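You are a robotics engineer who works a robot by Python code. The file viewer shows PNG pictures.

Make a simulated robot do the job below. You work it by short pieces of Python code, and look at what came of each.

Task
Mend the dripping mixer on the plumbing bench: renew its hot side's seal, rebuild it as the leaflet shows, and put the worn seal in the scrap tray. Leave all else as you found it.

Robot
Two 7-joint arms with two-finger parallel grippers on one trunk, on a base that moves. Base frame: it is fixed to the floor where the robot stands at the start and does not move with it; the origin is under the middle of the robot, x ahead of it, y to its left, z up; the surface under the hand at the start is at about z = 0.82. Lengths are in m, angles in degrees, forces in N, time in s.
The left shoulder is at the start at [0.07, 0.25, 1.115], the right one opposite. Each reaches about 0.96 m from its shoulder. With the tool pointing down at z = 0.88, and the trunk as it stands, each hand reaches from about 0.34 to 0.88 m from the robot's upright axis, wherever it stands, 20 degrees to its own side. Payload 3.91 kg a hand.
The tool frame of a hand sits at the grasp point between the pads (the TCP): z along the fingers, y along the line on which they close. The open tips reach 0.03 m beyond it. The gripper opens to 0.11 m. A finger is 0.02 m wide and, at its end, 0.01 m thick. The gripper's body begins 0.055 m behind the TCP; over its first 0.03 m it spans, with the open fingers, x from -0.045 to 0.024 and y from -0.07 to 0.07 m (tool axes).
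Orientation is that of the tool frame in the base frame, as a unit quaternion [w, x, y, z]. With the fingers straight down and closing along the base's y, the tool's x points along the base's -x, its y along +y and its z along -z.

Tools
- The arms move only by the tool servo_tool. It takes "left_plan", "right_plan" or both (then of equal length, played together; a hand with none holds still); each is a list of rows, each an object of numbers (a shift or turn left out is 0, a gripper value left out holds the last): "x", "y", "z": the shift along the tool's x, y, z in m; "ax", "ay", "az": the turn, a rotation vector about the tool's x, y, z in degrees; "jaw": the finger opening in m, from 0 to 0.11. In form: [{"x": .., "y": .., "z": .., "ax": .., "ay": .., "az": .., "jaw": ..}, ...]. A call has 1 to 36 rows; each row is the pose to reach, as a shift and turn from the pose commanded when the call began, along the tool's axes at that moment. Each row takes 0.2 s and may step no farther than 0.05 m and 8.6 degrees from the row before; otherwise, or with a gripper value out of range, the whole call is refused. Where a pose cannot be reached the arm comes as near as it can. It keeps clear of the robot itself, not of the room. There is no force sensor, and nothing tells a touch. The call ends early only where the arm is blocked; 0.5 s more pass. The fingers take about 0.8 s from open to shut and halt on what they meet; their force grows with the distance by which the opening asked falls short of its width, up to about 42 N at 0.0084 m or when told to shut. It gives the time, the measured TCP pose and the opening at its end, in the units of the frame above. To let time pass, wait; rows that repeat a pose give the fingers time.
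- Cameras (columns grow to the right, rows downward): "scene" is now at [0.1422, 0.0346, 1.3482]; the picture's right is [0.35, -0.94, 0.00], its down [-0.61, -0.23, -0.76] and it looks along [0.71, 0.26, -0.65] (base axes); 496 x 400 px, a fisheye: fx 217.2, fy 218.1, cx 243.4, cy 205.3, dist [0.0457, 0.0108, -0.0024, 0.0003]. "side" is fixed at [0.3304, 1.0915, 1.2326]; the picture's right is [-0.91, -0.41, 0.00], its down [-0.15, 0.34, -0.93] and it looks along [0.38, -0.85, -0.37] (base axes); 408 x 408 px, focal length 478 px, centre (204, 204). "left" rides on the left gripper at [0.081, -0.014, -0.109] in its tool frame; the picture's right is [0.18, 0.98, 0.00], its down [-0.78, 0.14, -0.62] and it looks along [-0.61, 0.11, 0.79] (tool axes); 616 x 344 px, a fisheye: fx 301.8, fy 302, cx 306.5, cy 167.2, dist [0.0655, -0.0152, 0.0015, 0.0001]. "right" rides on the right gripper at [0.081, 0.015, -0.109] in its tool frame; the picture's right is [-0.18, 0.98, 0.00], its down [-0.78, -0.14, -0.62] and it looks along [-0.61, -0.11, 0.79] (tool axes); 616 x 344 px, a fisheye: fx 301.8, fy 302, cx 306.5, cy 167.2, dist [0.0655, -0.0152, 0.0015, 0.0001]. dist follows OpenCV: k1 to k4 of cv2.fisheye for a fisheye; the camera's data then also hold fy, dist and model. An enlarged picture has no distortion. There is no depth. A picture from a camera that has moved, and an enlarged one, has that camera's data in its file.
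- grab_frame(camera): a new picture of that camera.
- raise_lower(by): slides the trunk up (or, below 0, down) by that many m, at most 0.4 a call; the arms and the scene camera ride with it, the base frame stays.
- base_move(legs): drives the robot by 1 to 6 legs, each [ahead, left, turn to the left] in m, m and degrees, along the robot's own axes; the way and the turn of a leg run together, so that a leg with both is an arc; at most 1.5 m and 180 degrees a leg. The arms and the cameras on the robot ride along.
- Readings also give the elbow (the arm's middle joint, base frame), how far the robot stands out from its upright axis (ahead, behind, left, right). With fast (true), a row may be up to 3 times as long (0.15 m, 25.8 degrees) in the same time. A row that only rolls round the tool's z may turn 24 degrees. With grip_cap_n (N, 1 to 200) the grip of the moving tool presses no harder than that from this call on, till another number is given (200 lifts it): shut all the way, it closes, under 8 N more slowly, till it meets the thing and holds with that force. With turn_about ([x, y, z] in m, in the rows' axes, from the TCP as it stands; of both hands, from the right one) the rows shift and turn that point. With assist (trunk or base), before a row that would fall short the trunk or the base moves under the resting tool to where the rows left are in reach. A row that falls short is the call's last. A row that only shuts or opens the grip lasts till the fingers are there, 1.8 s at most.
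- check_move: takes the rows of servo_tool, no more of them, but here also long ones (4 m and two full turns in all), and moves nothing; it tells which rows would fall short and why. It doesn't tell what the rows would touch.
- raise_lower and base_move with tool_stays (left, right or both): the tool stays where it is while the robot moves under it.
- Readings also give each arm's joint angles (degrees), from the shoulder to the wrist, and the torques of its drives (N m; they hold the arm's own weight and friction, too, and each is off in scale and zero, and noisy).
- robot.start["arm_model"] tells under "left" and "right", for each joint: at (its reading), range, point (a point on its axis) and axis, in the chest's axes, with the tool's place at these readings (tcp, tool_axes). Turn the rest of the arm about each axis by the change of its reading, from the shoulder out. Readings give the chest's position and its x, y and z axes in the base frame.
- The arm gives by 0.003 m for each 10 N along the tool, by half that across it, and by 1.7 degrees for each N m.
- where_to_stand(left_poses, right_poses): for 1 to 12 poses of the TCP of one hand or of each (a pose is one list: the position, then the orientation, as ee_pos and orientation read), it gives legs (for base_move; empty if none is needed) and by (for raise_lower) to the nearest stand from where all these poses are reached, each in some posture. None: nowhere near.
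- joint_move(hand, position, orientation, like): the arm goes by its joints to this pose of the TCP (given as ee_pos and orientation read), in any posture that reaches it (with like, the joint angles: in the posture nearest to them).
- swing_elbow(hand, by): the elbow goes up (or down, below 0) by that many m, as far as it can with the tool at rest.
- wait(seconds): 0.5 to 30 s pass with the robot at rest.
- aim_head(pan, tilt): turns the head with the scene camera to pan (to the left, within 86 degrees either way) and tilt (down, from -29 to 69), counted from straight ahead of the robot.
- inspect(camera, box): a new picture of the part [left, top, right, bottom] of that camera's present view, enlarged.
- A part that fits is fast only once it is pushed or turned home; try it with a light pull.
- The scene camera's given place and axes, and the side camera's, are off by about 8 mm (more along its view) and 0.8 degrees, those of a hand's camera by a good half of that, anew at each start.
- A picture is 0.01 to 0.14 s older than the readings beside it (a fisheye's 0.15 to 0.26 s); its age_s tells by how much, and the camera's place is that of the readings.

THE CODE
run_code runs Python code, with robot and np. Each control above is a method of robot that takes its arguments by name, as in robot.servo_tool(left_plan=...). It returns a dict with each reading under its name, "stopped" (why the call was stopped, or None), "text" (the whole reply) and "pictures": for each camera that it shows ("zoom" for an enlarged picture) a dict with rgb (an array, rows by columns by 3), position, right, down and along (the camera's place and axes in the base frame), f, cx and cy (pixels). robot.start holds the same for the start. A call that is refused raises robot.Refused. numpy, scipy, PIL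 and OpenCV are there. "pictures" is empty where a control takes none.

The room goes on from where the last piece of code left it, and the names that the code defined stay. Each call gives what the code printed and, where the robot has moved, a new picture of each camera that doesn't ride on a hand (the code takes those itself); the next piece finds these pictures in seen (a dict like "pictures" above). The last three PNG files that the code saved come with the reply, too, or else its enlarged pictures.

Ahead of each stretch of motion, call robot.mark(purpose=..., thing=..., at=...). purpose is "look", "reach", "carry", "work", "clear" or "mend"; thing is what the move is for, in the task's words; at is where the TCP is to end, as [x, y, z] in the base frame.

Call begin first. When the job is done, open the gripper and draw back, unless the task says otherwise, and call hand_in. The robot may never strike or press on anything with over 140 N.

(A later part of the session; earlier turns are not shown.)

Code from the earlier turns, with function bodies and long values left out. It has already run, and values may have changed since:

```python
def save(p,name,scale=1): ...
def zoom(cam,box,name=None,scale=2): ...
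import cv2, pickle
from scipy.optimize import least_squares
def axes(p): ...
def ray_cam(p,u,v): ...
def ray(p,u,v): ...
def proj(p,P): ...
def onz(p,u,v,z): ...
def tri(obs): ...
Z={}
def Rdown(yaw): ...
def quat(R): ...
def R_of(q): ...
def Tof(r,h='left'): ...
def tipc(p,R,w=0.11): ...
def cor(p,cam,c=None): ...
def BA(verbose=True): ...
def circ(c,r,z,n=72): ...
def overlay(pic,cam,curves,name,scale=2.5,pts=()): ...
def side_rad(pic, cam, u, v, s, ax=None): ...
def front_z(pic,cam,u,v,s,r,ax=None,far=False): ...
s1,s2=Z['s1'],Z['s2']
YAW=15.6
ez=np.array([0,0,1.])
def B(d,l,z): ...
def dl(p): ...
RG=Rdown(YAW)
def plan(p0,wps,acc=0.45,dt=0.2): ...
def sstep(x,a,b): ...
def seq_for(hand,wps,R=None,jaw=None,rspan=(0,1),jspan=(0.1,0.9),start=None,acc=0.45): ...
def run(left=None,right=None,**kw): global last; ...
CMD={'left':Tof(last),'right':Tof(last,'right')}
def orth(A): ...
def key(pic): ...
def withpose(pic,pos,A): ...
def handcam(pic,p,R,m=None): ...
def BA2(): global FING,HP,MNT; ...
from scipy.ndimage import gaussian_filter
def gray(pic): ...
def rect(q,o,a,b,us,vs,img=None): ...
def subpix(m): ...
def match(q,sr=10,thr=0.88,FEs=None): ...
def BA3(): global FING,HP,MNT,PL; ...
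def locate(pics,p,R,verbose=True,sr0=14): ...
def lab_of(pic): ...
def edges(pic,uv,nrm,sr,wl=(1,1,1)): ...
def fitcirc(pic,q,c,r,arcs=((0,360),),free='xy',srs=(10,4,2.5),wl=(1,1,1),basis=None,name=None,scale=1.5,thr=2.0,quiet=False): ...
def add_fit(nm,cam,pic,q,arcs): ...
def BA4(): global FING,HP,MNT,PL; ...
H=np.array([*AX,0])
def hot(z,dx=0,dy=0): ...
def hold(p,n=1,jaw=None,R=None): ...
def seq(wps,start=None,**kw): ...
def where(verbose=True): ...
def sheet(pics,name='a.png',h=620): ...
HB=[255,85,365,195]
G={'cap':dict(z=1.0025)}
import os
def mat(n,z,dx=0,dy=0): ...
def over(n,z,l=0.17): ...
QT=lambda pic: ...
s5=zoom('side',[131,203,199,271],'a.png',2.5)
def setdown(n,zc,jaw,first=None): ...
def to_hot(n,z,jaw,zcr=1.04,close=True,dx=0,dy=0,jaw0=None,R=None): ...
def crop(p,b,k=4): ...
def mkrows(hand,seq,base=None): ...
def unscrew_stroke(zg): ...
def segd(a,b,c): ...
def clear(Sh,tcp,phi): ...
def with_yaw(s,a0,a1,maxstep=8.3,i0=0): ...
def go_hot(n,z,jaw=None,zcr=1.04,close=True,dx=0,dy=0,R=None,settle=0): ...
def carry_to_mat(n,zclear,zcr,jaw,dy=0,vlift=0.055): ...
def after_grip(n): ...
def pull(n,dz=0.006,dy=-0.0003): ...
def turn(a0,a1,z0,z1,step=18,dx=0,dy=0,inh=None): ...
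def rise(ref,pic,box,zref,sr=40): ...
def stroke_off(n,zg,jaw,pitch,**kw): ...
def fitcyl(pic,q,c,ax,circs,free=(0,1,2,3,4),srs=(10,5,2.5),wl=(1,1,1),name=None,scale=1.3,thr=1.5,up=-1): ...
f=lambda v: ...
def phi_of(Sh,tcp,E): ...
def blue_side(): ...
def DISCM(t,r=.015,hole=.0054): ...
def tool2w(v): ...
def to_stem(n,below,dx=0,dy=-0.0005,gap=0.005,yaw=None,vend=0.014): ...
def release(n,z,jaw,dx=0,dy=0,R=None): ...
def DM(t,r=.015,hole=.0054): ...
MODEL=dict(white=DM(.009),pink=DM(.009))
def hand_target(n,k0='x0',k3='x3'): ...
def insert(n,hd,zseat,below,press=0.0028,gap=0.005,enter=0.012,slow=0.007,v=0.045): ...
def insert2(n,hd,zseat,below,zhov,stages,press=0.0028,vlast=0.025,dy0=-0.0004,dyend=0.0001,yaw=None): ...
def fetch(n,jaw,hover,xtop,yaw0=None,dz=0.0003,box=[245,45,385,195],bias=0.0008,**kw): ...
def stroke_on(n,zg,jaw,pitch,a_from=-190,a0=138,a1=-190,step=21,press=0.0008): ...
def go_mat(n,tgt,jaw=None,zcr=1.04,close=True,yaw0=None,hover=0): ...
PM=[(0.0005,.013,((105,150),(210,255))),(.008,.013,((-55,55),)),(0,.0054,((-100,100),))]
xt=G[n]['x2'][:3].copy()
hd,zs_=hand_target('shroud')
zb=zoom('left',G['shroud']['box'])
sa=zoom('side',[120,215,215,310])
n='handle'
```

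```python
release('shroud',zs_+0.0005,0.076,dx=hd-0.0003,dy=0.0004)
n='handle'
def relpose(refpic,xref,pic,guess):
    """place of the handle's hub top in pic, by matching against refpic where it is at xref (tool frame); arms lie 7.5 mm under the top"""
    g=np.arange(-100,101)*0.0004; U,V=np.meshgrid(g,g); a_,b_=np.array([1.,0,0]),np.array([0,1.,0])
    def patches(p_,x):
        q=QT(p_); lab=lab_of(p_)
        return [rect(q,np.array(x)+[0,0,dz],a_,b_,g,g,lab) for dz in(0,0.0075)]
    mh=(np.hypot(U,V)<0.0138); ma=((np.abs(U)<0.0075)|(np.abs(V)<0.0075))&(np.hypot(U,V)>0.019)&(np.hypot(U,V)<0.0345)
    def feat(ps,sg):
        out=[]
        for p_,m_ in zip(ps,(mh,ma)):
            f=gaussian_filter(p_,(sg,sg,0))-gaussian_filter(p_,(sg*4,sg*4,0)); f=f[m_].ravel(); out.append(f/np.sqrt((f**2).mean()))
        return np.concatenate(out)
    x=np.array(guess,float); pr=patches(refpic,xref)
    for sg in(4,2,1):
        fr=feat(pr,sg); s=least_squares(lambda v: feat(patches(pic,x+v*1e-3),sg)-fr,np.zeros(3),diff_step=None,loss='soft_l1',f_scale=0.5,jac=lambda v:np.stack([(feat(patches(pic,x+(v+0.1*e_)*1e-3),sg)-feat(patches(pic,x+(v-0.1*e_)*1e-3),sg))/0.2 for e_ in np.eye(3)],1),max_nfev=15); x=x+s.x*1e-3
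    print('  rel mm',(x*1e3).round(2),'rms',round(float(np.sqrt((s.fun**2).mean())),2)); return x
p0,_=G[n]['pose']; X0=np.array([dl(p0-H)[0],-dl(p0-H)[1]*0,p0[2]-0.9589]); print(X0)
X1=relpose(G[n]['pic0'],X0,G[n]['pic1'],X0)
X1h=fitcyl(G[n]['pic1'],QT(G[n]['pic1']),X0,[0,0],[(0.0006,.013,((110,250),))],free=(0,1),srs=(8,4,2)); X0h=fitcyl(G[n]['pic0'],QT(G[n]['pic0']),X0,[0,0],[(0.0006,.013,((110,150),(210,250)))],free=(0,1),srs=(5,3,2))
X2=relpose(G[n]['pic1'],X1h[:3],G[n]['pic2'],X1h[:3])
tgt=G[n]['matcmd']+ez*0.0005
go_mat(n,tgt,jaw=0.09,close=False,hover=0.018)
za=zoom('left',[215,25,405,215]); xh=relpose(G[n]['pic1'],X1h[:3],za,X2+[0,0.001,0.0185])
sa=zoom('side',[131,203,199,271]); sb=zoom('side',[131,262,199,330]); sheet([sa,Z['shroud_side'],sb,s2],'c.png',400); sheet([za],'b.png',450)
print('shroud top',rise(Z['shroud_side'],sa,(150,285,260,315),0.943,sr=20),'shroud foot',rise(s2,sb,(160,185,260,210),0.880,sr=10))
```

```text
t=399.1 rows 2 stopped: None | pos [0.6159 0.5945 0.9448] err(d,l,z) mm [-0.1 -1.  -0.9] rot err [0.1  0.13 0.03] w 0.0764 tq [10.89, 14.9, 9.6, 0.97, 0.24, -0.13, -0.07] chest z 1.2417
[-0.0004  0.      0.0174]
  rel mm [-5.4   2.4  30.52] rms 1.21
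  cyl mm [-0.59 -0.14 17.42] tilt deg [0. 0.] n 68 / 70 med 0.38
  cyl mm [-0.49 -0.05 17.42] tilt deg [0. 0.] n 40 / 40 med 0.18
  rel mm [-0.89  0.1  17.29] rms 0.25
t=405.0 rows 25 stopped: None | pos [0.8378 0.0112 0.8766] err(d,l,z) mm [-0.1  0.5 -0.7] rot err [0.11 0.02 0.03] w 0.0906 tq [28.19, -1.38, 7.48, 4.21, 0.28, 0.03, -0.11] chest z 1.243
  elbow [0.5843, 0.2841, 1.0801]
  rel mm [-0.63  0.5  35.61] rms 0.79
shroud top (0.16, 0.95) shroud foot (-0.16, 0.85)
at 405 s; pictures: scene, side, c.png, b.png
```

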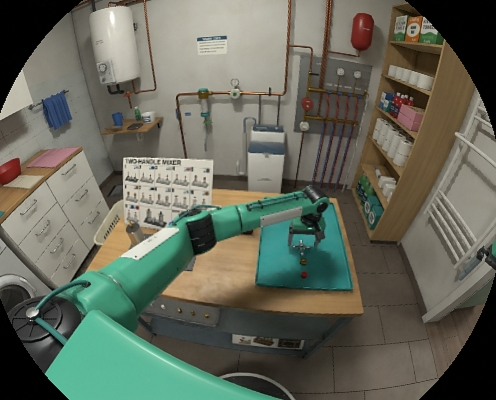

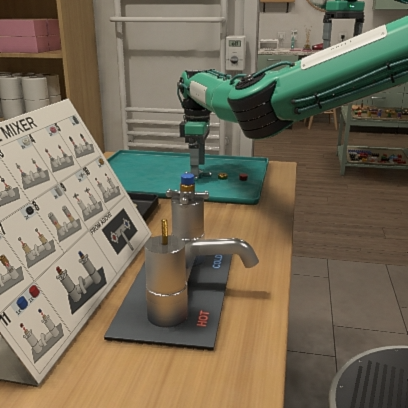

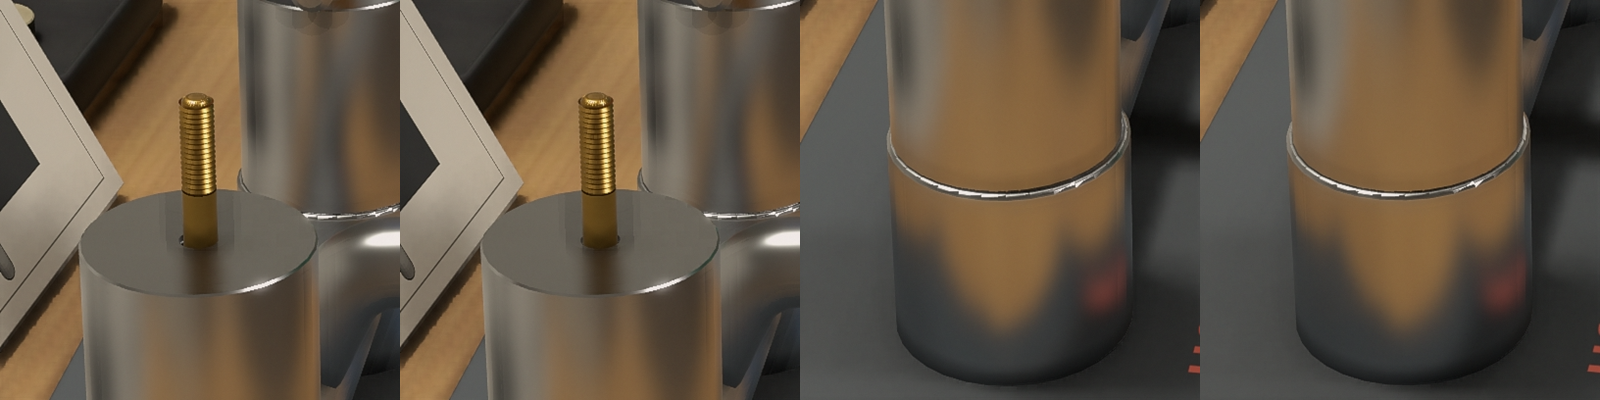

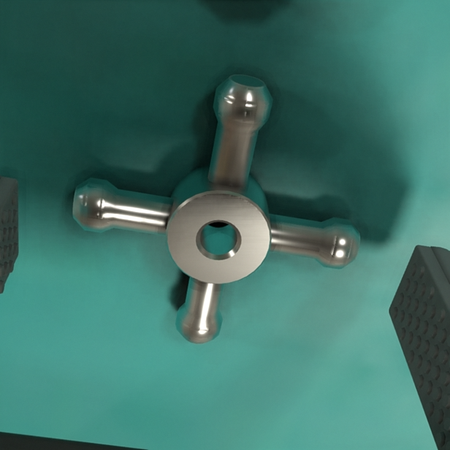

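```python
pg=tgt+RG.apply([0,xh[1]*0.7,0])
s=seq([(pg+ez*0.005,0.05,0),(pg,0.02,0)]); s+=hold(pg,1,0.0); run(s)
G[n]['pic3']=zb=zoom('left',G[n]['box']); X3=relpose(G[n]['pic1'],X1h[:3],zb,X1h[:3])
fitcyl(zb,QT(zb),X3,[0,0],[(0.0006,.013,((110,250),))],free=(0,1),srs=(8,4,2))
sheet([G[n]['pic1'],zb],'b.png',480)
```

```text
t=407.2 rows 4 stopped: None | pos [0.8375 0.0118 0.8571] err(d,l,z) mm [-0.2  0.8 -2.2] rot err [0.21 0.14 0.03] w 0.0714 tq [27.24, -1.11, 7.28, 4.22, 0.18, 0.0, -0.05] chest z 1.243
  rel mm [-0.54 -0.11 16.94] rms 0.14
  cyl mm [-0.52 -0.15 16.94] tilt deg [0. 0.] n 68 / 70 med 0.35
at 407 s; pictures: scene, side, b.png
```

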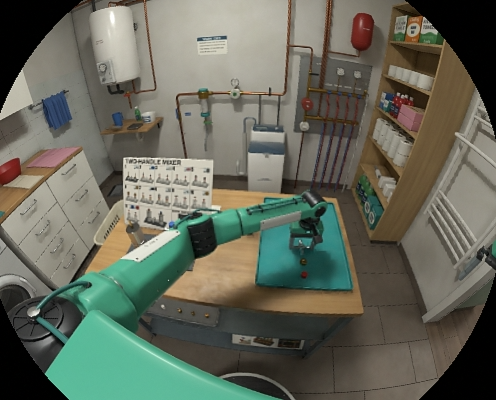

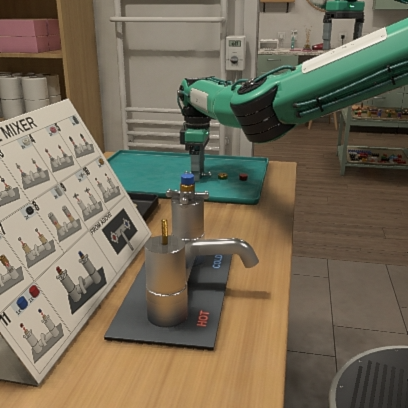

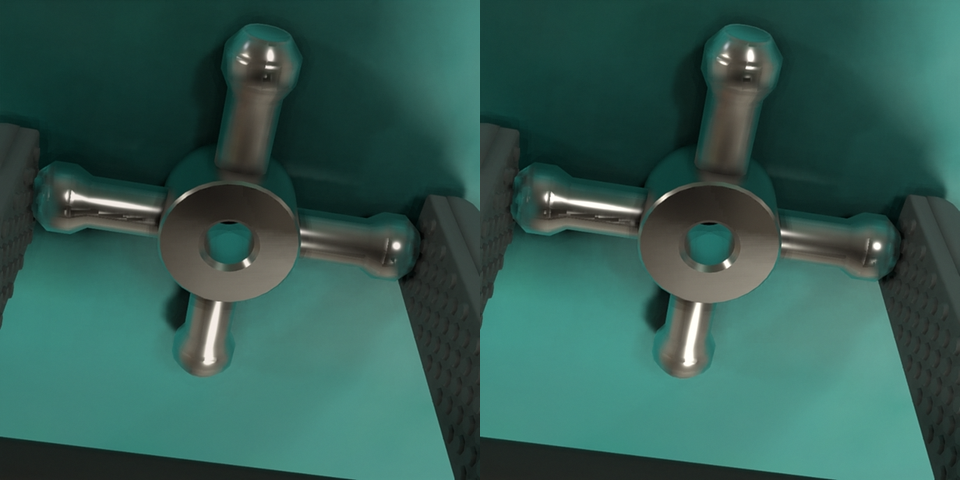

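```python
hd=-0.0004; zs_=0.9763-0.0005
insert('handle',hd,zs_,zs_-0.9433,v=0.035)
zb=zoom('left',G[n]['box']); sa=zoom('side',[125,195,205,275]); sheet([zb,sa],'b.png',480)
```

```text
t=412.6 rows 23 stopped: None | pos [0.6163 0.5938 1.0153] err(d,l,z) mm [-0.2 -1.  -1.2] rot err [0.08 0.24 0.03] w 0.0714 tq [10.89, 14.24, 9.47, 0.04, 0.18, 0.03, -0.1] chest z 1.2428
  elbow [0.2539, 0.6497, 1.2337] [51.6, 88.1, -55.8, 100.2, 88.1, -86.2, 27.4]
  loc n [78] plate 23 med 0.04 vs reading mm [-0.14  0.43  1.59] [-0.06  0.02  0.06] sd [0.09 0.1  0.08]
  hand (d,l) from axis mm [-0.57 -0.92] z 1.0169 true-cmd [-0.02 -0.55  0.39] tilt(d,l,z) [0.1  0.25 0.09]
t=413.8 rows 5 stopped: None | pos [0.6154 0.5955 1.0002] err(d,l,z) mm [-0.6  0.4  0.7] rot err [-0.02  0.11  0.14] w 0.0714 tq [11.18, 14.75, 9.84, 0.62, 0.21, 0.04, -0.08] chest z 1.2428
t=415.7 rows 8 stopped: None | pos [0.6154 0.5944 0.9748] err(d,l,z) mm [-0.9 -0.6  1.8] rot err [0.32 0.16 0.03] w 0.0714 tq [7.94, 13.66, 7.18, 0.16, 0.42, 0.3, -0.14] chest z 1.2436
  loc n [68] plate 22 med 0.04 vs reading mm [0.21 0.37 1.1 ] [-0.02  0.08  0.1 ] sd [0.07 0.08 0.07]
  hand (d,l) from axis mm [-0.96 -0.25] z 0.9759 true-cmd [-0.47 -0.39  2.9 ] tilt(d,l,z) [0.36 0.14 0.13]
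  above seat mm 0.10
at 416 s; pictures: scene, side, b.png
```

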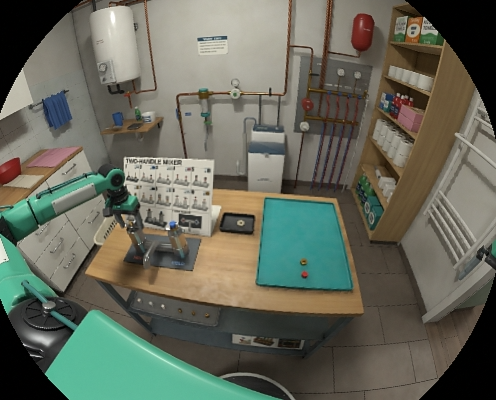

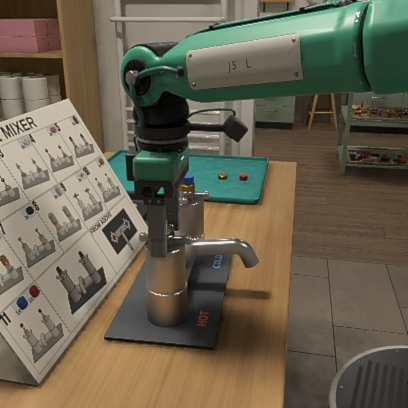

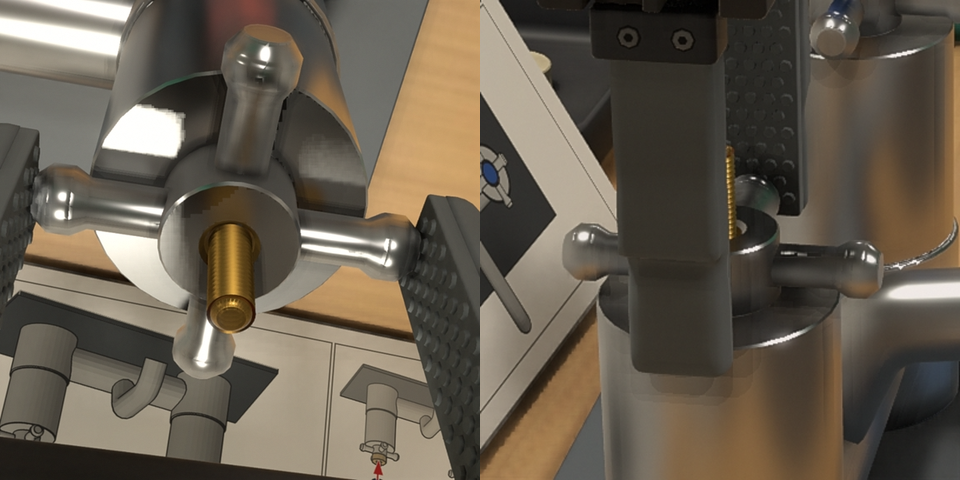

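```python
release('handle',zs_+0.0002,0.09,dx=hd+0.0003,dy=0.0003)
n='nut'; MODEL[n]=[(0,.00538,((0,360),))]
tgt=G[n]['matcmd']+ez*0.0003
go_mat(n,tgt,jaw=0.044,close=False,hover=0.016)
za=zoom('left',[265,65,365,165])
x=fitcyl(za,QT(za),[0.0002,0,0.0385],[0,0],MODEL[n],free=(0,1),srs=(20,8,3),name='f0.png'); x=fitcyl(za,QT(za),x[:3],[0,0],MODEL[n],free=(0,1,2),srs=(3,2))
sa=zoom('side',[131,203,199,271]); sheet(['/tmp/f0.png',sa,Z['handle_side']],'b.png',480); os.remove('/tmp/f0.png')
```

```text
t=416.5 rows 2 stopped: None | pos [0.6156 0.5943 0.9748] err(d,l,z) mm [-1.  -1.  -1.2] rot err [0.31 0.27 0.03] w 0.0904 tq [9.97, 14.5, 9.63, 0.31, 0.12, 0.03, -0.12] chest z 1.2434
t=422.0 rows 23 stopped: None | pos [ 0.7755 -0.0072  0.8741] err(d,l,z) mm [-0.  -0.5 -1.6] rot err [ 0.14 -0.21  0.14] w 0.0439 tq [25.71, -1.31, 8.24, 4.35, 0.29, -0.02, -0.09] chest z 1.2419
  elbow [0.5692, 0.3024, 1.0557]
  cyl mm [ 0.82  0.42 38.5 ] tilt deg [0. 0.] n 180 / 180 med 0.52
  cyl mm [ 0.14  0.54 39.86] tilt deg [0. 0.] n 180 / 180 med 0.05
at 422 s; pictures: scene, side, b.png
```

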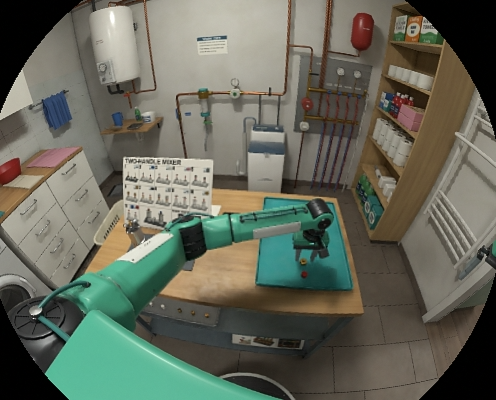

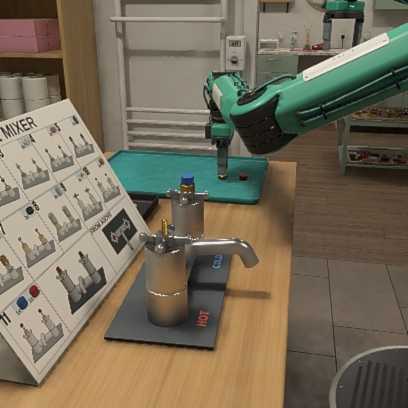

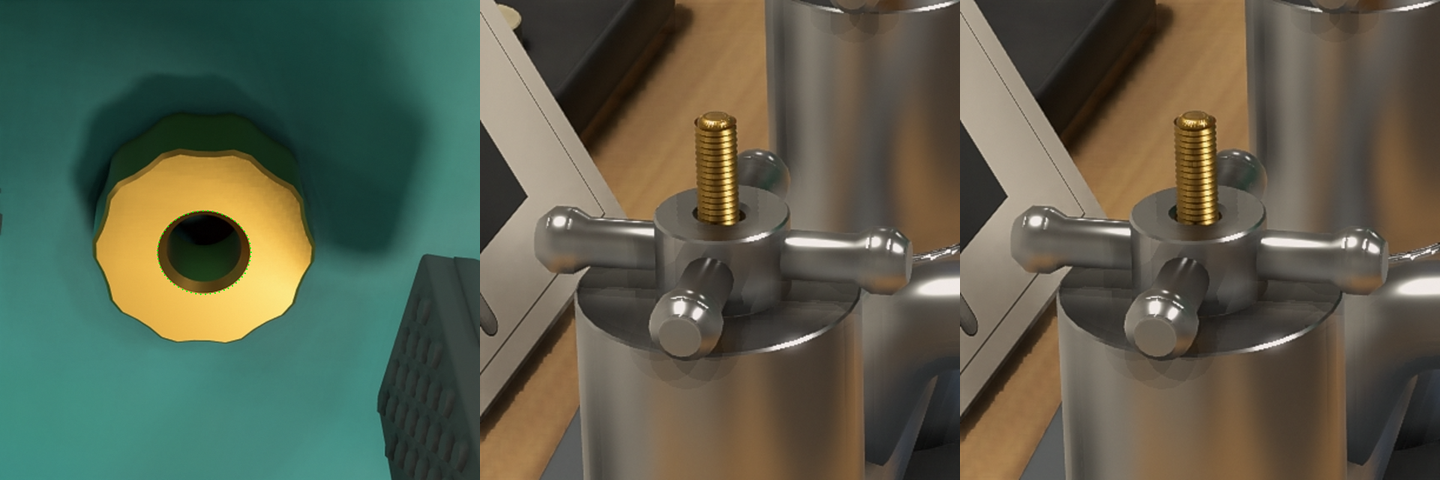

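```python
pg=tgt+RG.apply([x[0]+0.0005,x[1]*0.7,0])
s=seq([(pg+ez*0.005,0.05,0),(pg,0.02,0)]); s+=hold(pg,1,0.0); run(s)
zb=zoom('left',[270,90,350,170]); x3=fitcyl(zb,QT(zb),[0,0,0.0228],[0,0],MODEL[n],free=(0,1),srs=(25,10,3)); x3=fitcyl(zb,QT(zb),x3[:3],[0,0],MODEL[n],free=(0,1,2),srs=(3,2),name='f0.png')
x0=fitcyl(G[n]['pic0'],QT(G[n]['pic0']),[0,0,0.0226],[0,0],[(0,.00538,((-110,110),))],free=(0,1,2),srs=(4,2))
sheet(['/tmp/f0.png'],'b.png',420); os.remove('/tmp/f0.png')
```

```text
t=424.5 rows 4 stopped: None | pos [ 0.7755 -0.0049  0.8585] err(d,l,z) mm [ 1.3  1.4 -1.2] rot err [ 0.02 -0.11  0.14] w 0.0249 tq [26.37, -1.45, 7.89, 4.2, 0.35, -0.05, -0.15] chest z 1.2423
  cyl mm [ 0.35 -0.02 22.8 ] tilt deg [0. 0.] n 180 / 180 med 0.14
  cyl mm [ 0.22  0.   23.02] tilt deg [0. 0.] n 180 / 180 med 0.11
  cyl mm [-0.01 -0.01 22.55] tilt deg [0. 0.] n 110 / 110 med 0.12
at 424 s; pictures: scene, side, b.png
```

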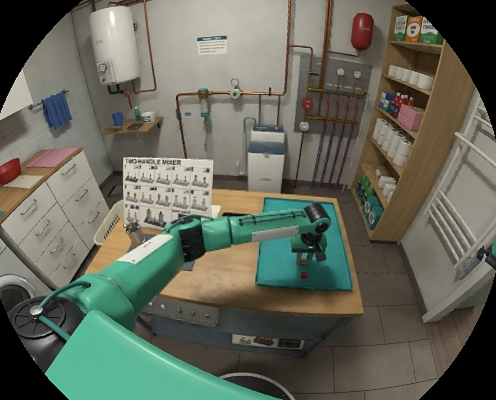

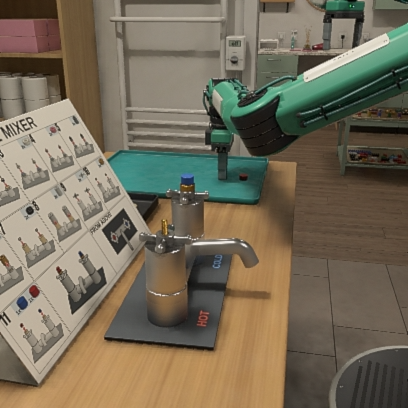

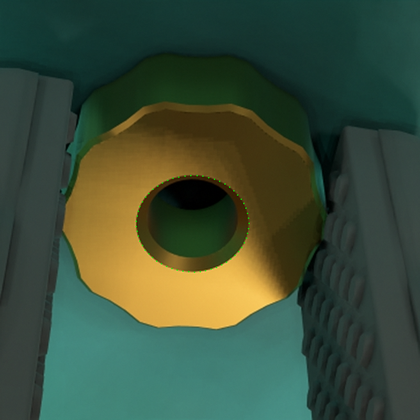

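```python
hd=0.0004; ZN=0.9928; G[n]['zseat']=ZN
to_stem(n,0.0335,dx=hd,dy=-0.0002)
pw,Rw=where(); e=dl(pw-H)[:2]-[hd,0]; assert np.abs(e).max()<0.002,e
c=np.clip(-0.4*e,-0.0005,0.0005)
r=run(seq([(hot(1.003,hd+c[0],-0.0001+c[1]),0.018,0)])); assert r['left_ee_pos'][2]-1.003<0.0025
s=seq([(hot(0.9958,hd,0.0001),0.012,0)]); s+=hold(s[-1][0],1); run(s)
pw,Rw=where(); zb=zoom('left',[270,90,350,170]); x=fitcyl(zb,QT(zb),x3[:3],[0,0],[(0,.00538,((-110,110),))],free=(0,1,2),srs=(4,2))
print('nut above its tight height mm',(pw[2]-x[2]-(0.9923-0.02255))*1e3)
sa=zoom('side',[131,203,199,271]); sheet([zb,sa],'b.png',520)
```

```text
t=429.9 rows 23 stopped: None | pos [0.6154 0.5951 1.0163] err(d,l,z) mm [-1.5  0.3 -1.2] rot err [ 0.02 -0.11  0.14] w 0.0249 tq [10.45, 13.73, 9.73, 0.11, 0.28, 0.03, -0.09] chest z 1.2424
  elbow [0.2479, 0.6499, 1.2356] [55.2, 88.3, -59.3, 100.3, 88.2, -86.1, 27.4]
  loc n [69] plate 24 med 0.04 vs reading mm [1.88 0.45 0.4 ] [ 0.05  0.24 -0.08] sd [0.1  0.11 0.11]
  hand (d,l) from axis mm [0.86 0.05] z 1.0167 true-cmd [ 0.37  0.36 -0.8 ] tilt(d,l,z) [0.1  0.11 0.06]
t=431.2 rows 5 stopped: None | pos [0.616  0.5945 1.0027] err(d,l,z) mm [-0.9 -0.5 -0.3] rot err [0.   0.   0.14] w 0.0249 tq [10.9, 13.32, 9.81, 0.25, 0.23, 0.1, -0.07] chest z 1.2424
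t=432.3 rows 5 stopped: None | pos [0.6151 0.5945 0.9982] err(d,l,z) mm [-1.9 -0.5  2.4] rot err [ 0.13 -0.1   0.14] w 0.0249 tq [8.99, 11.02, 8.22, 0.87, 0.79, 0.14, -0.12] chest z 1.2411
  loc n [60] plate 24 med 0.05 vs reading mm [ 1.64  0.91 -0.14] [ 0.08  0.12 -0.07] sd [0.09 0.1  0.11]
  hand (d,l) from axis mm [0.31 0.06] z 0.9981 true-cmd [-0.08 -0.06  2.26] tilt(d,l,z) [ 0.21 -0.03  0.07]
  cyl mm [ 0.28  0.   22.99] tilt deg [0. 0.] n 107 / 110 med 0.17
nut above its tight height mm 5.323001186424592
at 432 s; pictures: scene, side, b.png
```

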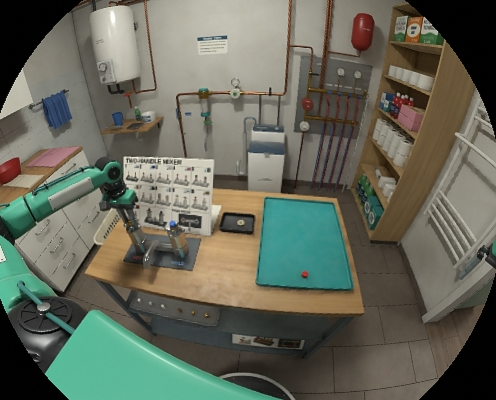

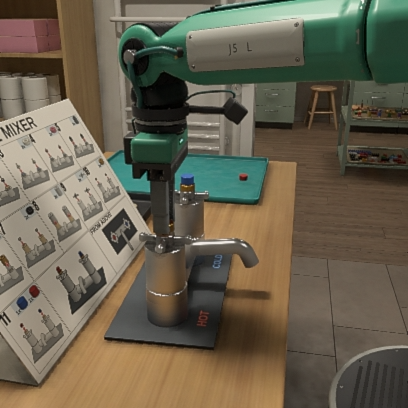

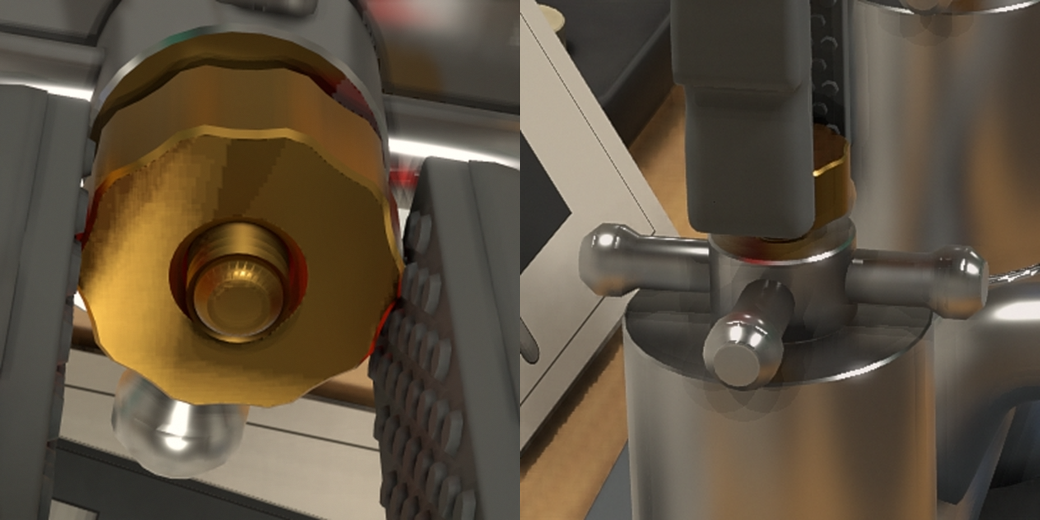

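```python
def nut_h(pic,zn,hg):
    q=QT(pic); x=fitcirc(pic,q,[0,0,zn],.00538,arcs=((-110,110),),free='xy',srs=(10,4,2),quiet=True)
    y=fitcirc(pic,q,[x[0],x[1],zn-hg],.004,arcs=((125,235),),free='z',srs=(5,3,2),quiet=True); return zn-y[2]
H0=nut_h(G['nut']['pic0'],0.02255,0.0075); print('H0',H0,'now',(H0-nut_h(zb,0.023,H0-0.005))*1e3)
robot.mark(purpose='work',thing='brass nut',at=list(H+ez*ZN))
s=turn(0,-190,0.9958,0.9952,step=19,dx=0,dy=0.0001,inh=(0.0004,0))
ck=robot.check_move(left_plan=mkrows('left',s))['text']; assert 'every row' in ck,ck
r=run(s); print(r['left_joint angles'])
zb=zoom('left',[270,90,350,170]); h=(H0-nut_h(zb,0.023,H0-0.0044))*1e3; print('rise',h)
sa=zoom('side',[131,203,199,271]); sheet([zb,sa],'b.png',480)
```

```text
H0 0.006779571761823214 now 4.659965100708867
t=434.9 rows 11 stopped: None | pos [0.6151 0.5952 0.9974] err(d,l,z) mm [-0.9  0.1  2.2] rot err [ 0.01 -0.11  0.02] w 0.0249 tq [9.05, 12.51, 8.58, 1.08, 0.62, 0.43, -0.08] chest z 1.241
[48.7, 87.9, -55.4, 99.8, 87.4, -83.5, -162.7]
rise 4.501582961075442
at 435 s; pictures: scene, side, b.png
```

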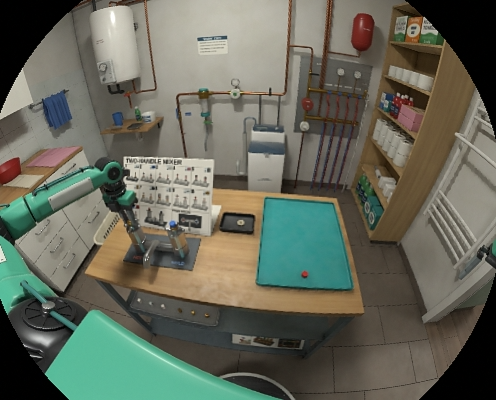

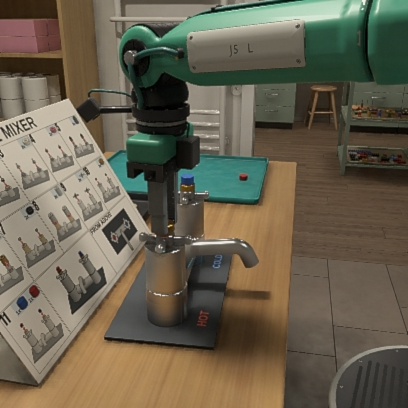

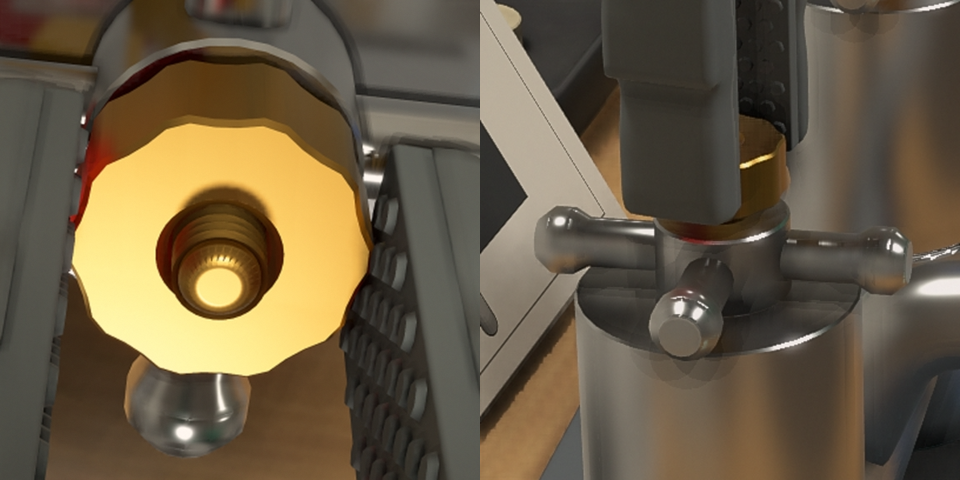

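```python
h=4.4
for i in range(3):
    stroke_on('nut',0.9926+h/1000,0.038,0.00125)
    zb=zoom('left',[270,90,350,170]); 
    zn=fitcirc(zb,QT(zb),[0,0,0.0228],.00538,arcs=((-110,110),),free='xyz',srs=(15,6,2),quiet=True)[2]
    h2=(H0-nut_h(zb,zn,H0-(h-1.14)/1000))*1e3; print('rise',h2,'zn',zn); d_=h-h2; h=h2
    if abs(d_-1.14)>0.45: break
sa=zoom('side',[131,203,199,271]); sheet([zb,sa],'b.png',480)
```

```text
t=443.1 rows 34 stopped: None | pos [0.6164 0.5947 0.995 ] err(d,l,z) mm [-0.2 -0.5 -0.1] rot err [0.23 0.01 0.02] w 0.0248 tq [11.11, 17.48, 9.93, 0.9, 0.47, 0.28, -0.1] chest z 1.2459
   [37.8, 87.2, -44.5, 99.6, 86.5, -83.8, -162.9]
rise 3.2440524913181155 zn 0.022473647172585463
t=451.5 rows 34 stopped: None | pos [0.6163 0.5953 0.9945] err(d,l,z) mm [-0.2  0.1  0.6] rot err [ 0.35 -0.1   0.02] w 0.0249 tq [9.39, 16.7, 8.58, 1.77, 1.06, 0.1, -0.15] chest z 1.2485
   [32.6, 86.9, -39.5, 99.7, 85.9, -83.5, -162.7]
rise 2.1281736683635804 zn 0.022680371117677817
t=460.0 rows 34 stopped: None | pos [0.6176 0.596  0.994 ] err(d,l,z) mm [1.3 0.4 1.2] rot err [ 0.36 -0.33 -0.1 ] w 0.0248 tq [8.63, 18.65, 8.16, 1.84, 0.87, -0.05, -0.13] chest z 1.2485
   [26.4, 86.4, -32.9, 99.6, 85.4, -83.9, -162.8]
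rise 0.9594699906889138 zn 0.022862250916452716
at 460 s; pictures: scene, side, b.png
```

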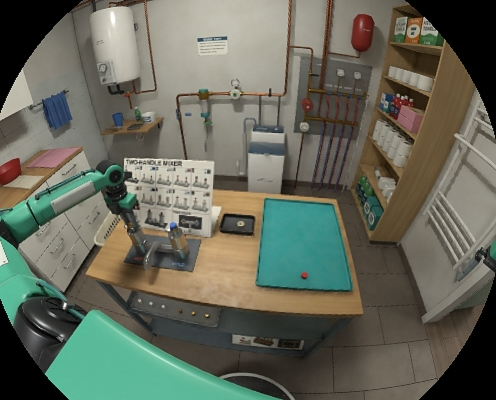

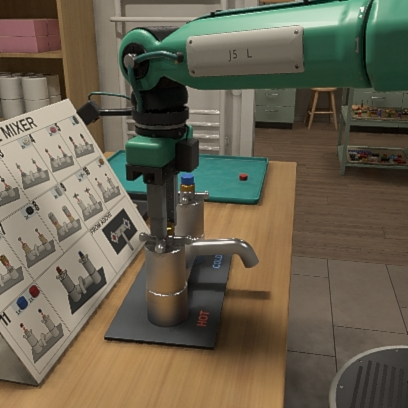

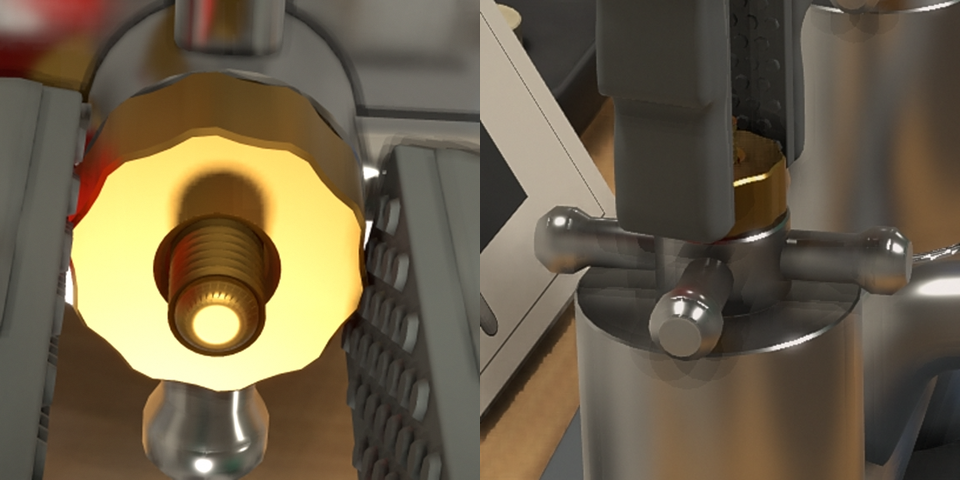

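```python
zg=0.9926+0.001
robot.mark(purpose='work',thing='brass nut',at=list(H+ez*ZN))
s=hold(hot(zg-0.0005),1,0.038,R=Rdown(YAW-190))+turn(-190,138,zg,zg,step=23.5)+hold(hot(zg),1,0.0,R=Rdown(YAW+138))+turn(138,-124,zg-0.0002,zg-0.0014,step=21)
r=run(s); a=-124; pics=[]
def handle_ball():
    z_=zoom('side',[131,203,199,271]); m=cv2.matchTemplate(gray(z_)[230:330,110:230],gray(Z['handle_side'])[262:304,140:200],cv2.TM_CCOEFF_NORMED); j,i=np.unravel_index(m.argmax(),m.shape); return z_,(110+i-140,230+j-262,round(float(m.max()),2))
for i in range(4):
    z_,hb=handle_ball(); print('   yaw',a,'J7',r['left_joint angles'][6],'handle end shift px',hb)
    if abs(r['left_joint torques'][6])>0.4 or abs(hb[0])>8: break
    r=run(turn(a,a-14,zg-0.0014,zg-0.0014,step=14)); a-=14
sa,hb=handle_ball(); zb=zoom('left',[270,90,350,170]); zn=fitcirc(zb,QT(zb),[0,0,0.0228],.00538,arcs=((-110,110),),free='xyz',srs=(15,6,2),quiet=True)[2]
print(a,hb,'rise',(H0-nut_h(zb,zn,H0))*1e3); sheet([zb,sa,s5],'b.png',480)
```

```text
t=468.0 rows 31 stopped: None | pos [0.6161 0.5956 0.9925] err(d,l,z) mm [-0.3  0.4  0.3] rot err [0.03 0.16 0.17] w 0.0246 tq [9.52, 18.97, 8.96, 1.45, 0.6, 0.38, -0.24] chest z 1.2485
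   yaw -124 J7 -96.8 handle end shift px (np.int64(4), np.int64(0), 0.99)
t=468.7 rows 2 stopped: None | pos [0.6159 0.5952 0.9924] err(d,l,z) mm [-0.6  0.1  0.2] rot err [0.26 0.01 0.4 ] w 0.0247 tq [10.46, 18.99, 9.09, 0.84, 0.38, 0.36, -0.26] chest z 1.2485
   yaw -138 J7 -110.5 handle end shift px (np.int64(4), np.int64(0), 0.98)
t=469.4 rows 2 stopped: None | pos [0.6157 0.5953 0.9922] err(d,l,z) mm [-0.7  0.2 -0. ] rot err [-0.09  0.21  0.19] w 0.0247 tq [11.11, 20.33, 9.77, 1.29, 0.33, 0.36, -0.35] chest z 1.2485
   yaw -152 J7 -124.7 handle end shift px (np.int64(3), np.int64(0), 0.98)
t=470.1 rows 2 stopped: None | pos [0.6157 0.5954 0.9922] err(d,l,z) mm [-0.7  0.3 -0. ] rot err [0.19 0.17 0.06] w 0.0253 tq [10.52, 20.8, 9.82, 0.99, 0.43, 0.23, -0.18] chest z 1.2485
   yaw -166 J7 -138.7 handle end shift px (np.int64(3), np.int64(0), 0.98)
t=470.8 rows 2 stopped: None | pos [0.6159 0.5956 0.9921] err(d,l,z) mm [-0.5  0.5 -0.1] rot err [0.34 0.05 0.38] w 0.0247 tq [10.84, 19.76, 9.94, 1.68, 0.56, 0.42, -0.29] chest z 1.2482
-180 (np.int64(3), np.int64(0), 0.98) rise 0.012493121794399792
at 471 s; pictures: scene, side, b.png
```

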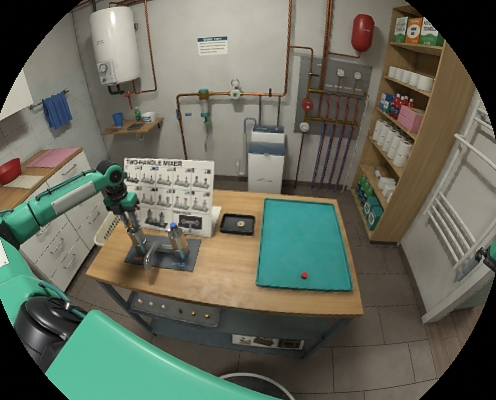

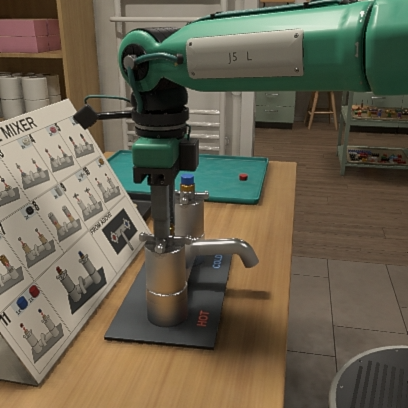

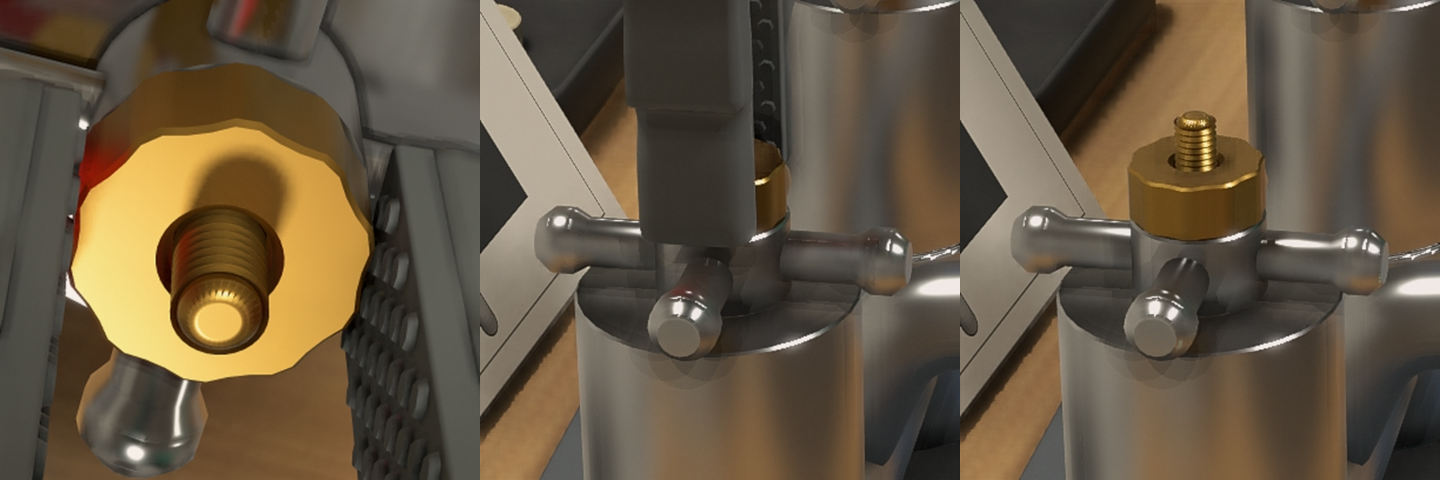

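```python
release('nut',0.9926,0.04,R=Rdown(YAW-180))
n='cap'; MODEL[n]=[(0.0005,.011,((105,160),(200,255),(160,200))),(0.0125,.011,((-55,55),))]
G[n]['x0']=fitcyl(G[n]['pic0'],QT(G[n]['pic0']),[0.0007,0,0.0195],[0,0],MODEL[n],free=(0,1,2),srs=(6,3,2),wl=(.4,1,1))
tgt=G[n]['matcmd']+ez*0.0012; p=CMD['left'][0]; hover=0.019
robot.mark(purpose='reach',thing='red cap',at=list(tgt))
s=seq([(np.array([p[0],p[1],1.04]),0.1,0.018),(over(n,1.04),0.19,0.08),(np.array([tgt[0],tgt[1],0.945]),0.19,0.04),(tgt+ez*(0.012+hover),0.09,0),(tgt+ez*hover,0.018,0)])
k=len(s); s=with_yaw(s[:23],-180,0)+[(q_,RG,j) for q_,R_,j in s[23:]]
ck=robot.check_move(left_plan=mkrows('left',s))['text']; print(k,ck); assert 'every row' in ck and k>=25
r=run(s); print(r['left_elbow'])
za=zoom('left',[255,55,375,175]); x=fitcyl(za,QT(za),[0.0005,0.001,0.0385],[0,0],MODEL[n],free=(0,1,2),srs=(20,10,5,2.5),wl=(.4,1,1),name='f0.png')
sa=zoom('side',[131,203,199,271]); sheet(['/tmp/f0.png',sa,s5],'b.png',500); os.remove('/tmp/f0.png'); Z['nut_done']=sa
```

```text
t=471.6 rows 2 stopped: None | pos [0.6165 0.5941 0.9923] err(d,l,z) mm [-0.3 -1.1 -0.3] rot err [ 0.34  0.05 -0.2 ] w 0.0397 tq [10.47, 21.1, 9.77, 0.75, 0.25, 0.07, -0.11] chest z 1.2481
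  cyl mm [ 0.34  0.01 19.89] tilt deg [0. 0.] n 131 / 131 med 0.18
26 every row is in reach
t=477.8 rows 26 stopped: None | pos [ 0.7227 -0.0217  0.8769] err(d,l,z) mm [ 0.2 -0.2 -0.6] rot err [ 0.36 -0.07  0.03] w 0.0397 tq [24.53, -1.69, 7.74, 5.28, 0.34, -0.05, -0.09] chest z 1.2469
[0.5496, 0.3064, 1.0302]
  cyl mm [-0.43  1.27 39.54] tilt deg [0. 0.] n 131 / 131 med 0.15
at 478 s; pictures: scene, side, b.png
```

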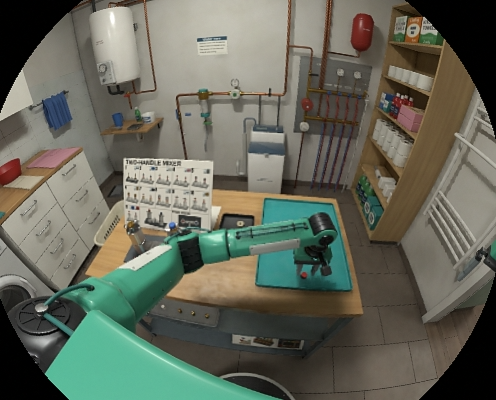

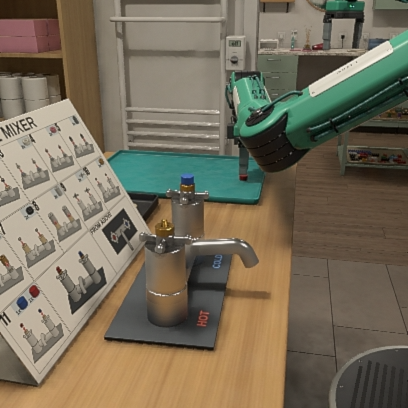

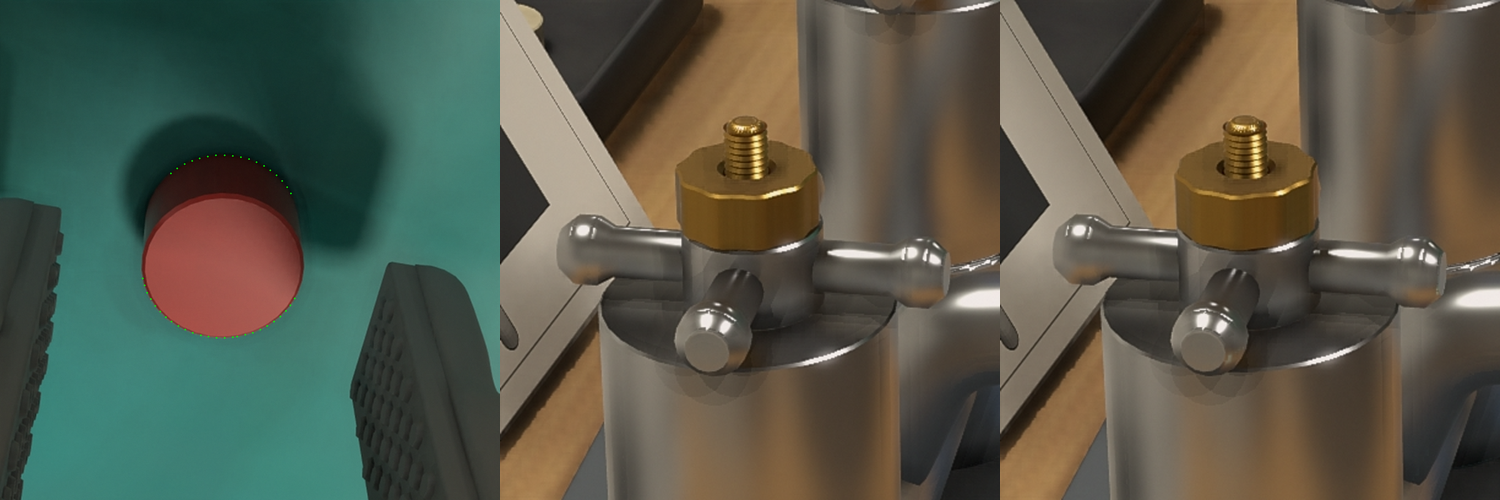

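```python
pg=tgt+RG.apply([x[0]+0.0007,x[1]*0.7,0])
s=seq([(pg+ez*0.005,0.05,0),(pg,0.02,0)]); s+=hold(pg,1,0.0); run(s)
zb=zoom('left',HB); G[n]['x3']=fitcyl(zb,QT(zb),[0,0,0.0198],[0,0],MODEL[n],free=(0,1,2),srs=(15,6,2.5),wl=(.4,1,1))
hd,zs_=hand_target('cap'); print(hd,zs_); assert abs(hd)<0.002 and abs(zs_-1.003)<0.002
G[n]['zseat']=zs_; below=zs_-0.9703
to_stem(n,below,dx=hd,dy=-0.0002)
pw,Rw=where(); e=dl(pw-H)[:2]-[hd,0]; assert np.abs(e).max()<0.002,e
c=np.clip(-0.4*e,-0.0005,0.0005)
r=run(seq([(hot(zs_+0.002,hd+c[0],c[1]),0.014,0)]))
sa=zoom('side',[125,185,205,265]); sheet([zoom('left',HB),sa],'b.png',480)
```

```text
t=480.1 rows 5 stopped: None | pos [ 0.7218 -0.0201  0.857 ] err(d,l,z) mm [ 0.1  0.6 -1.5] rot err [ 0.21  0.14 -0.09] w 0.0208 tq [24.22, -2.44, 7.75, 4.71, 0.28, 0.03, -0.13] chest z 1.2469
  cyl mm [-0.29  0.04 20.19] tilt deg [0. 0.] n 130 / 131 med 0.17
0.00011755206189826845 1.0032668168785608
t=485.4 rows 23 stopped: None | pos [0.6164 0.5954 1.0177] err(d,l,z) mm [-0.1  0.3  0.7] rot err [ 0.1   0.13 -0.09] w 0.0208 tq [10.02, 13.41, 9.6, 0.45, 0.21, 0.02, -0.06] chest z 1.251
  elbow [0.2468, 0.6481, 1.2441] [55.6, 88.2, -60.9, 100.2, 87.9, -84.8, 27.3]
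  loc n [68] plate 24 med 0.04 vs reading mm [ 0.64  0.6  -0.57] [-0.04 -0.05  0.05] sd [0.11 0.11 0.12]
  hand (d,l) from axis mm [0.75 0.54] z 1.0171 true-cmd [0.41 0.88 0.16] tilt(d,l,z) [ 0.08  0.06 -0.03]
t=486.8 rows 5 stopped: None | pos [0.617  0.5947 1.0056] err(d,l,z) mm [ 0.5 -0.5  0.3] rot err [ 0.08  0.24 -0.09] w 0.0208 tq [10.34, 12.91, 9.98, 0.69, 0.41, 0.22, -0.11] chest z 1.2509
at 487 s; pictures: scene, side, b.png
```

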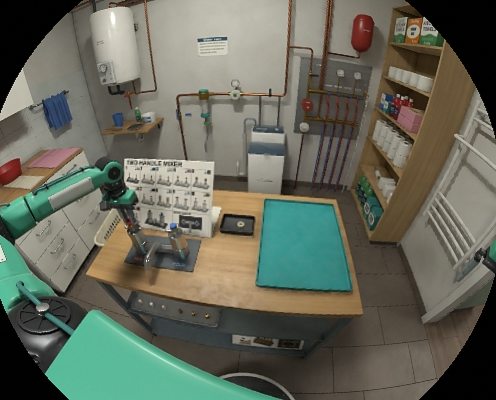

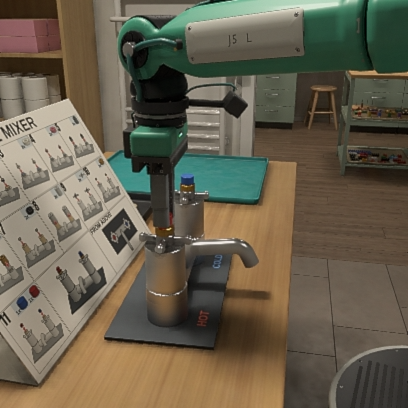

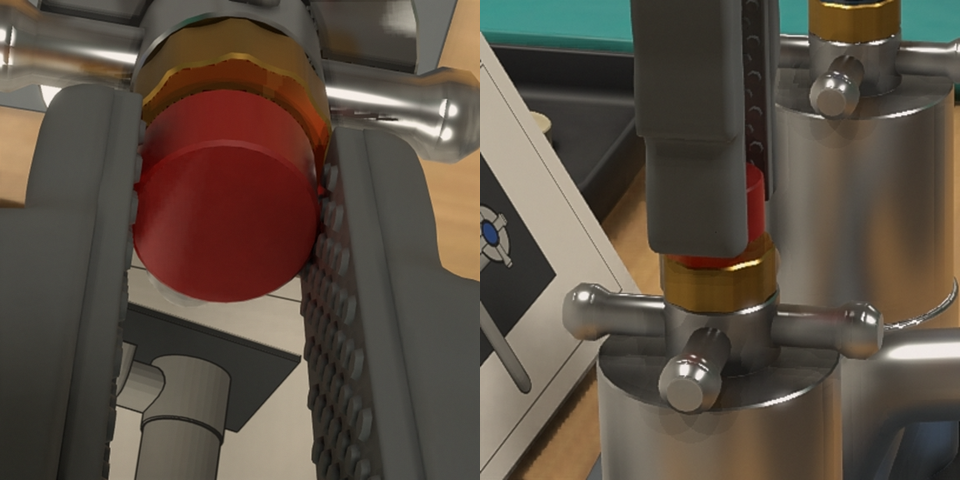

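```python
robot.mark(purpose='work',thing='red cap',at=list(H+ez*zs_))
s=seq([(hot(zs_-0.0048,hd,0.0001),0.012,0)]); s+=hold(s[-1][0],1); run(s)
pw,Rw=where(); zb=zoom('left',HB); x=fitcyl(zb,QT(zb),G[n]['x3'][:3],[0,0],MODEL[n],free=(0,1,2),srs=(6,2.5),wl=(.4,1,1))
print('cap above its old height mm',((pw[2]-x[2])-(G[n]['pose'][0][2]-G[n]['x0'][2]))*1e3)
sa=zoom('side',[125,185,205,265]); sheet([zb,sa],'b.png',480)
```

```text
t=487.9 rows 5 stopped: None | pos [0.6173 0.5955 1.0022] err(d,l,z) mm [ 0.7 -0.1  3.7] rot err [ 0.13 -0.1  -0.09] w 0.0208 tq [6.84, 11.44, 6.74, 0.28, 0.34, 0.22, -0.12] chest z 1.251
  loc n [62] plate 24 med 0.05 vs reading mm [-0.49 -0.79  0.45] [0.14 0.07 0.12] sd [0.09 0.1  0.11]
  hand (d,l) from axis mm [ 0.18 -0.63] z 1.0027 true-cmd [ 0.26 -0.69  4.19] tilt(d,l,z) [ 0.26 -0.1   0.04]
  cyl mm [-0.39  0.04 20.35] tilt deg [0. 0.] n 131 / 131 med 0.21
cap above its old height mm -0.7738335135836216
at 488 s; pictures: scene, side, b.png
```

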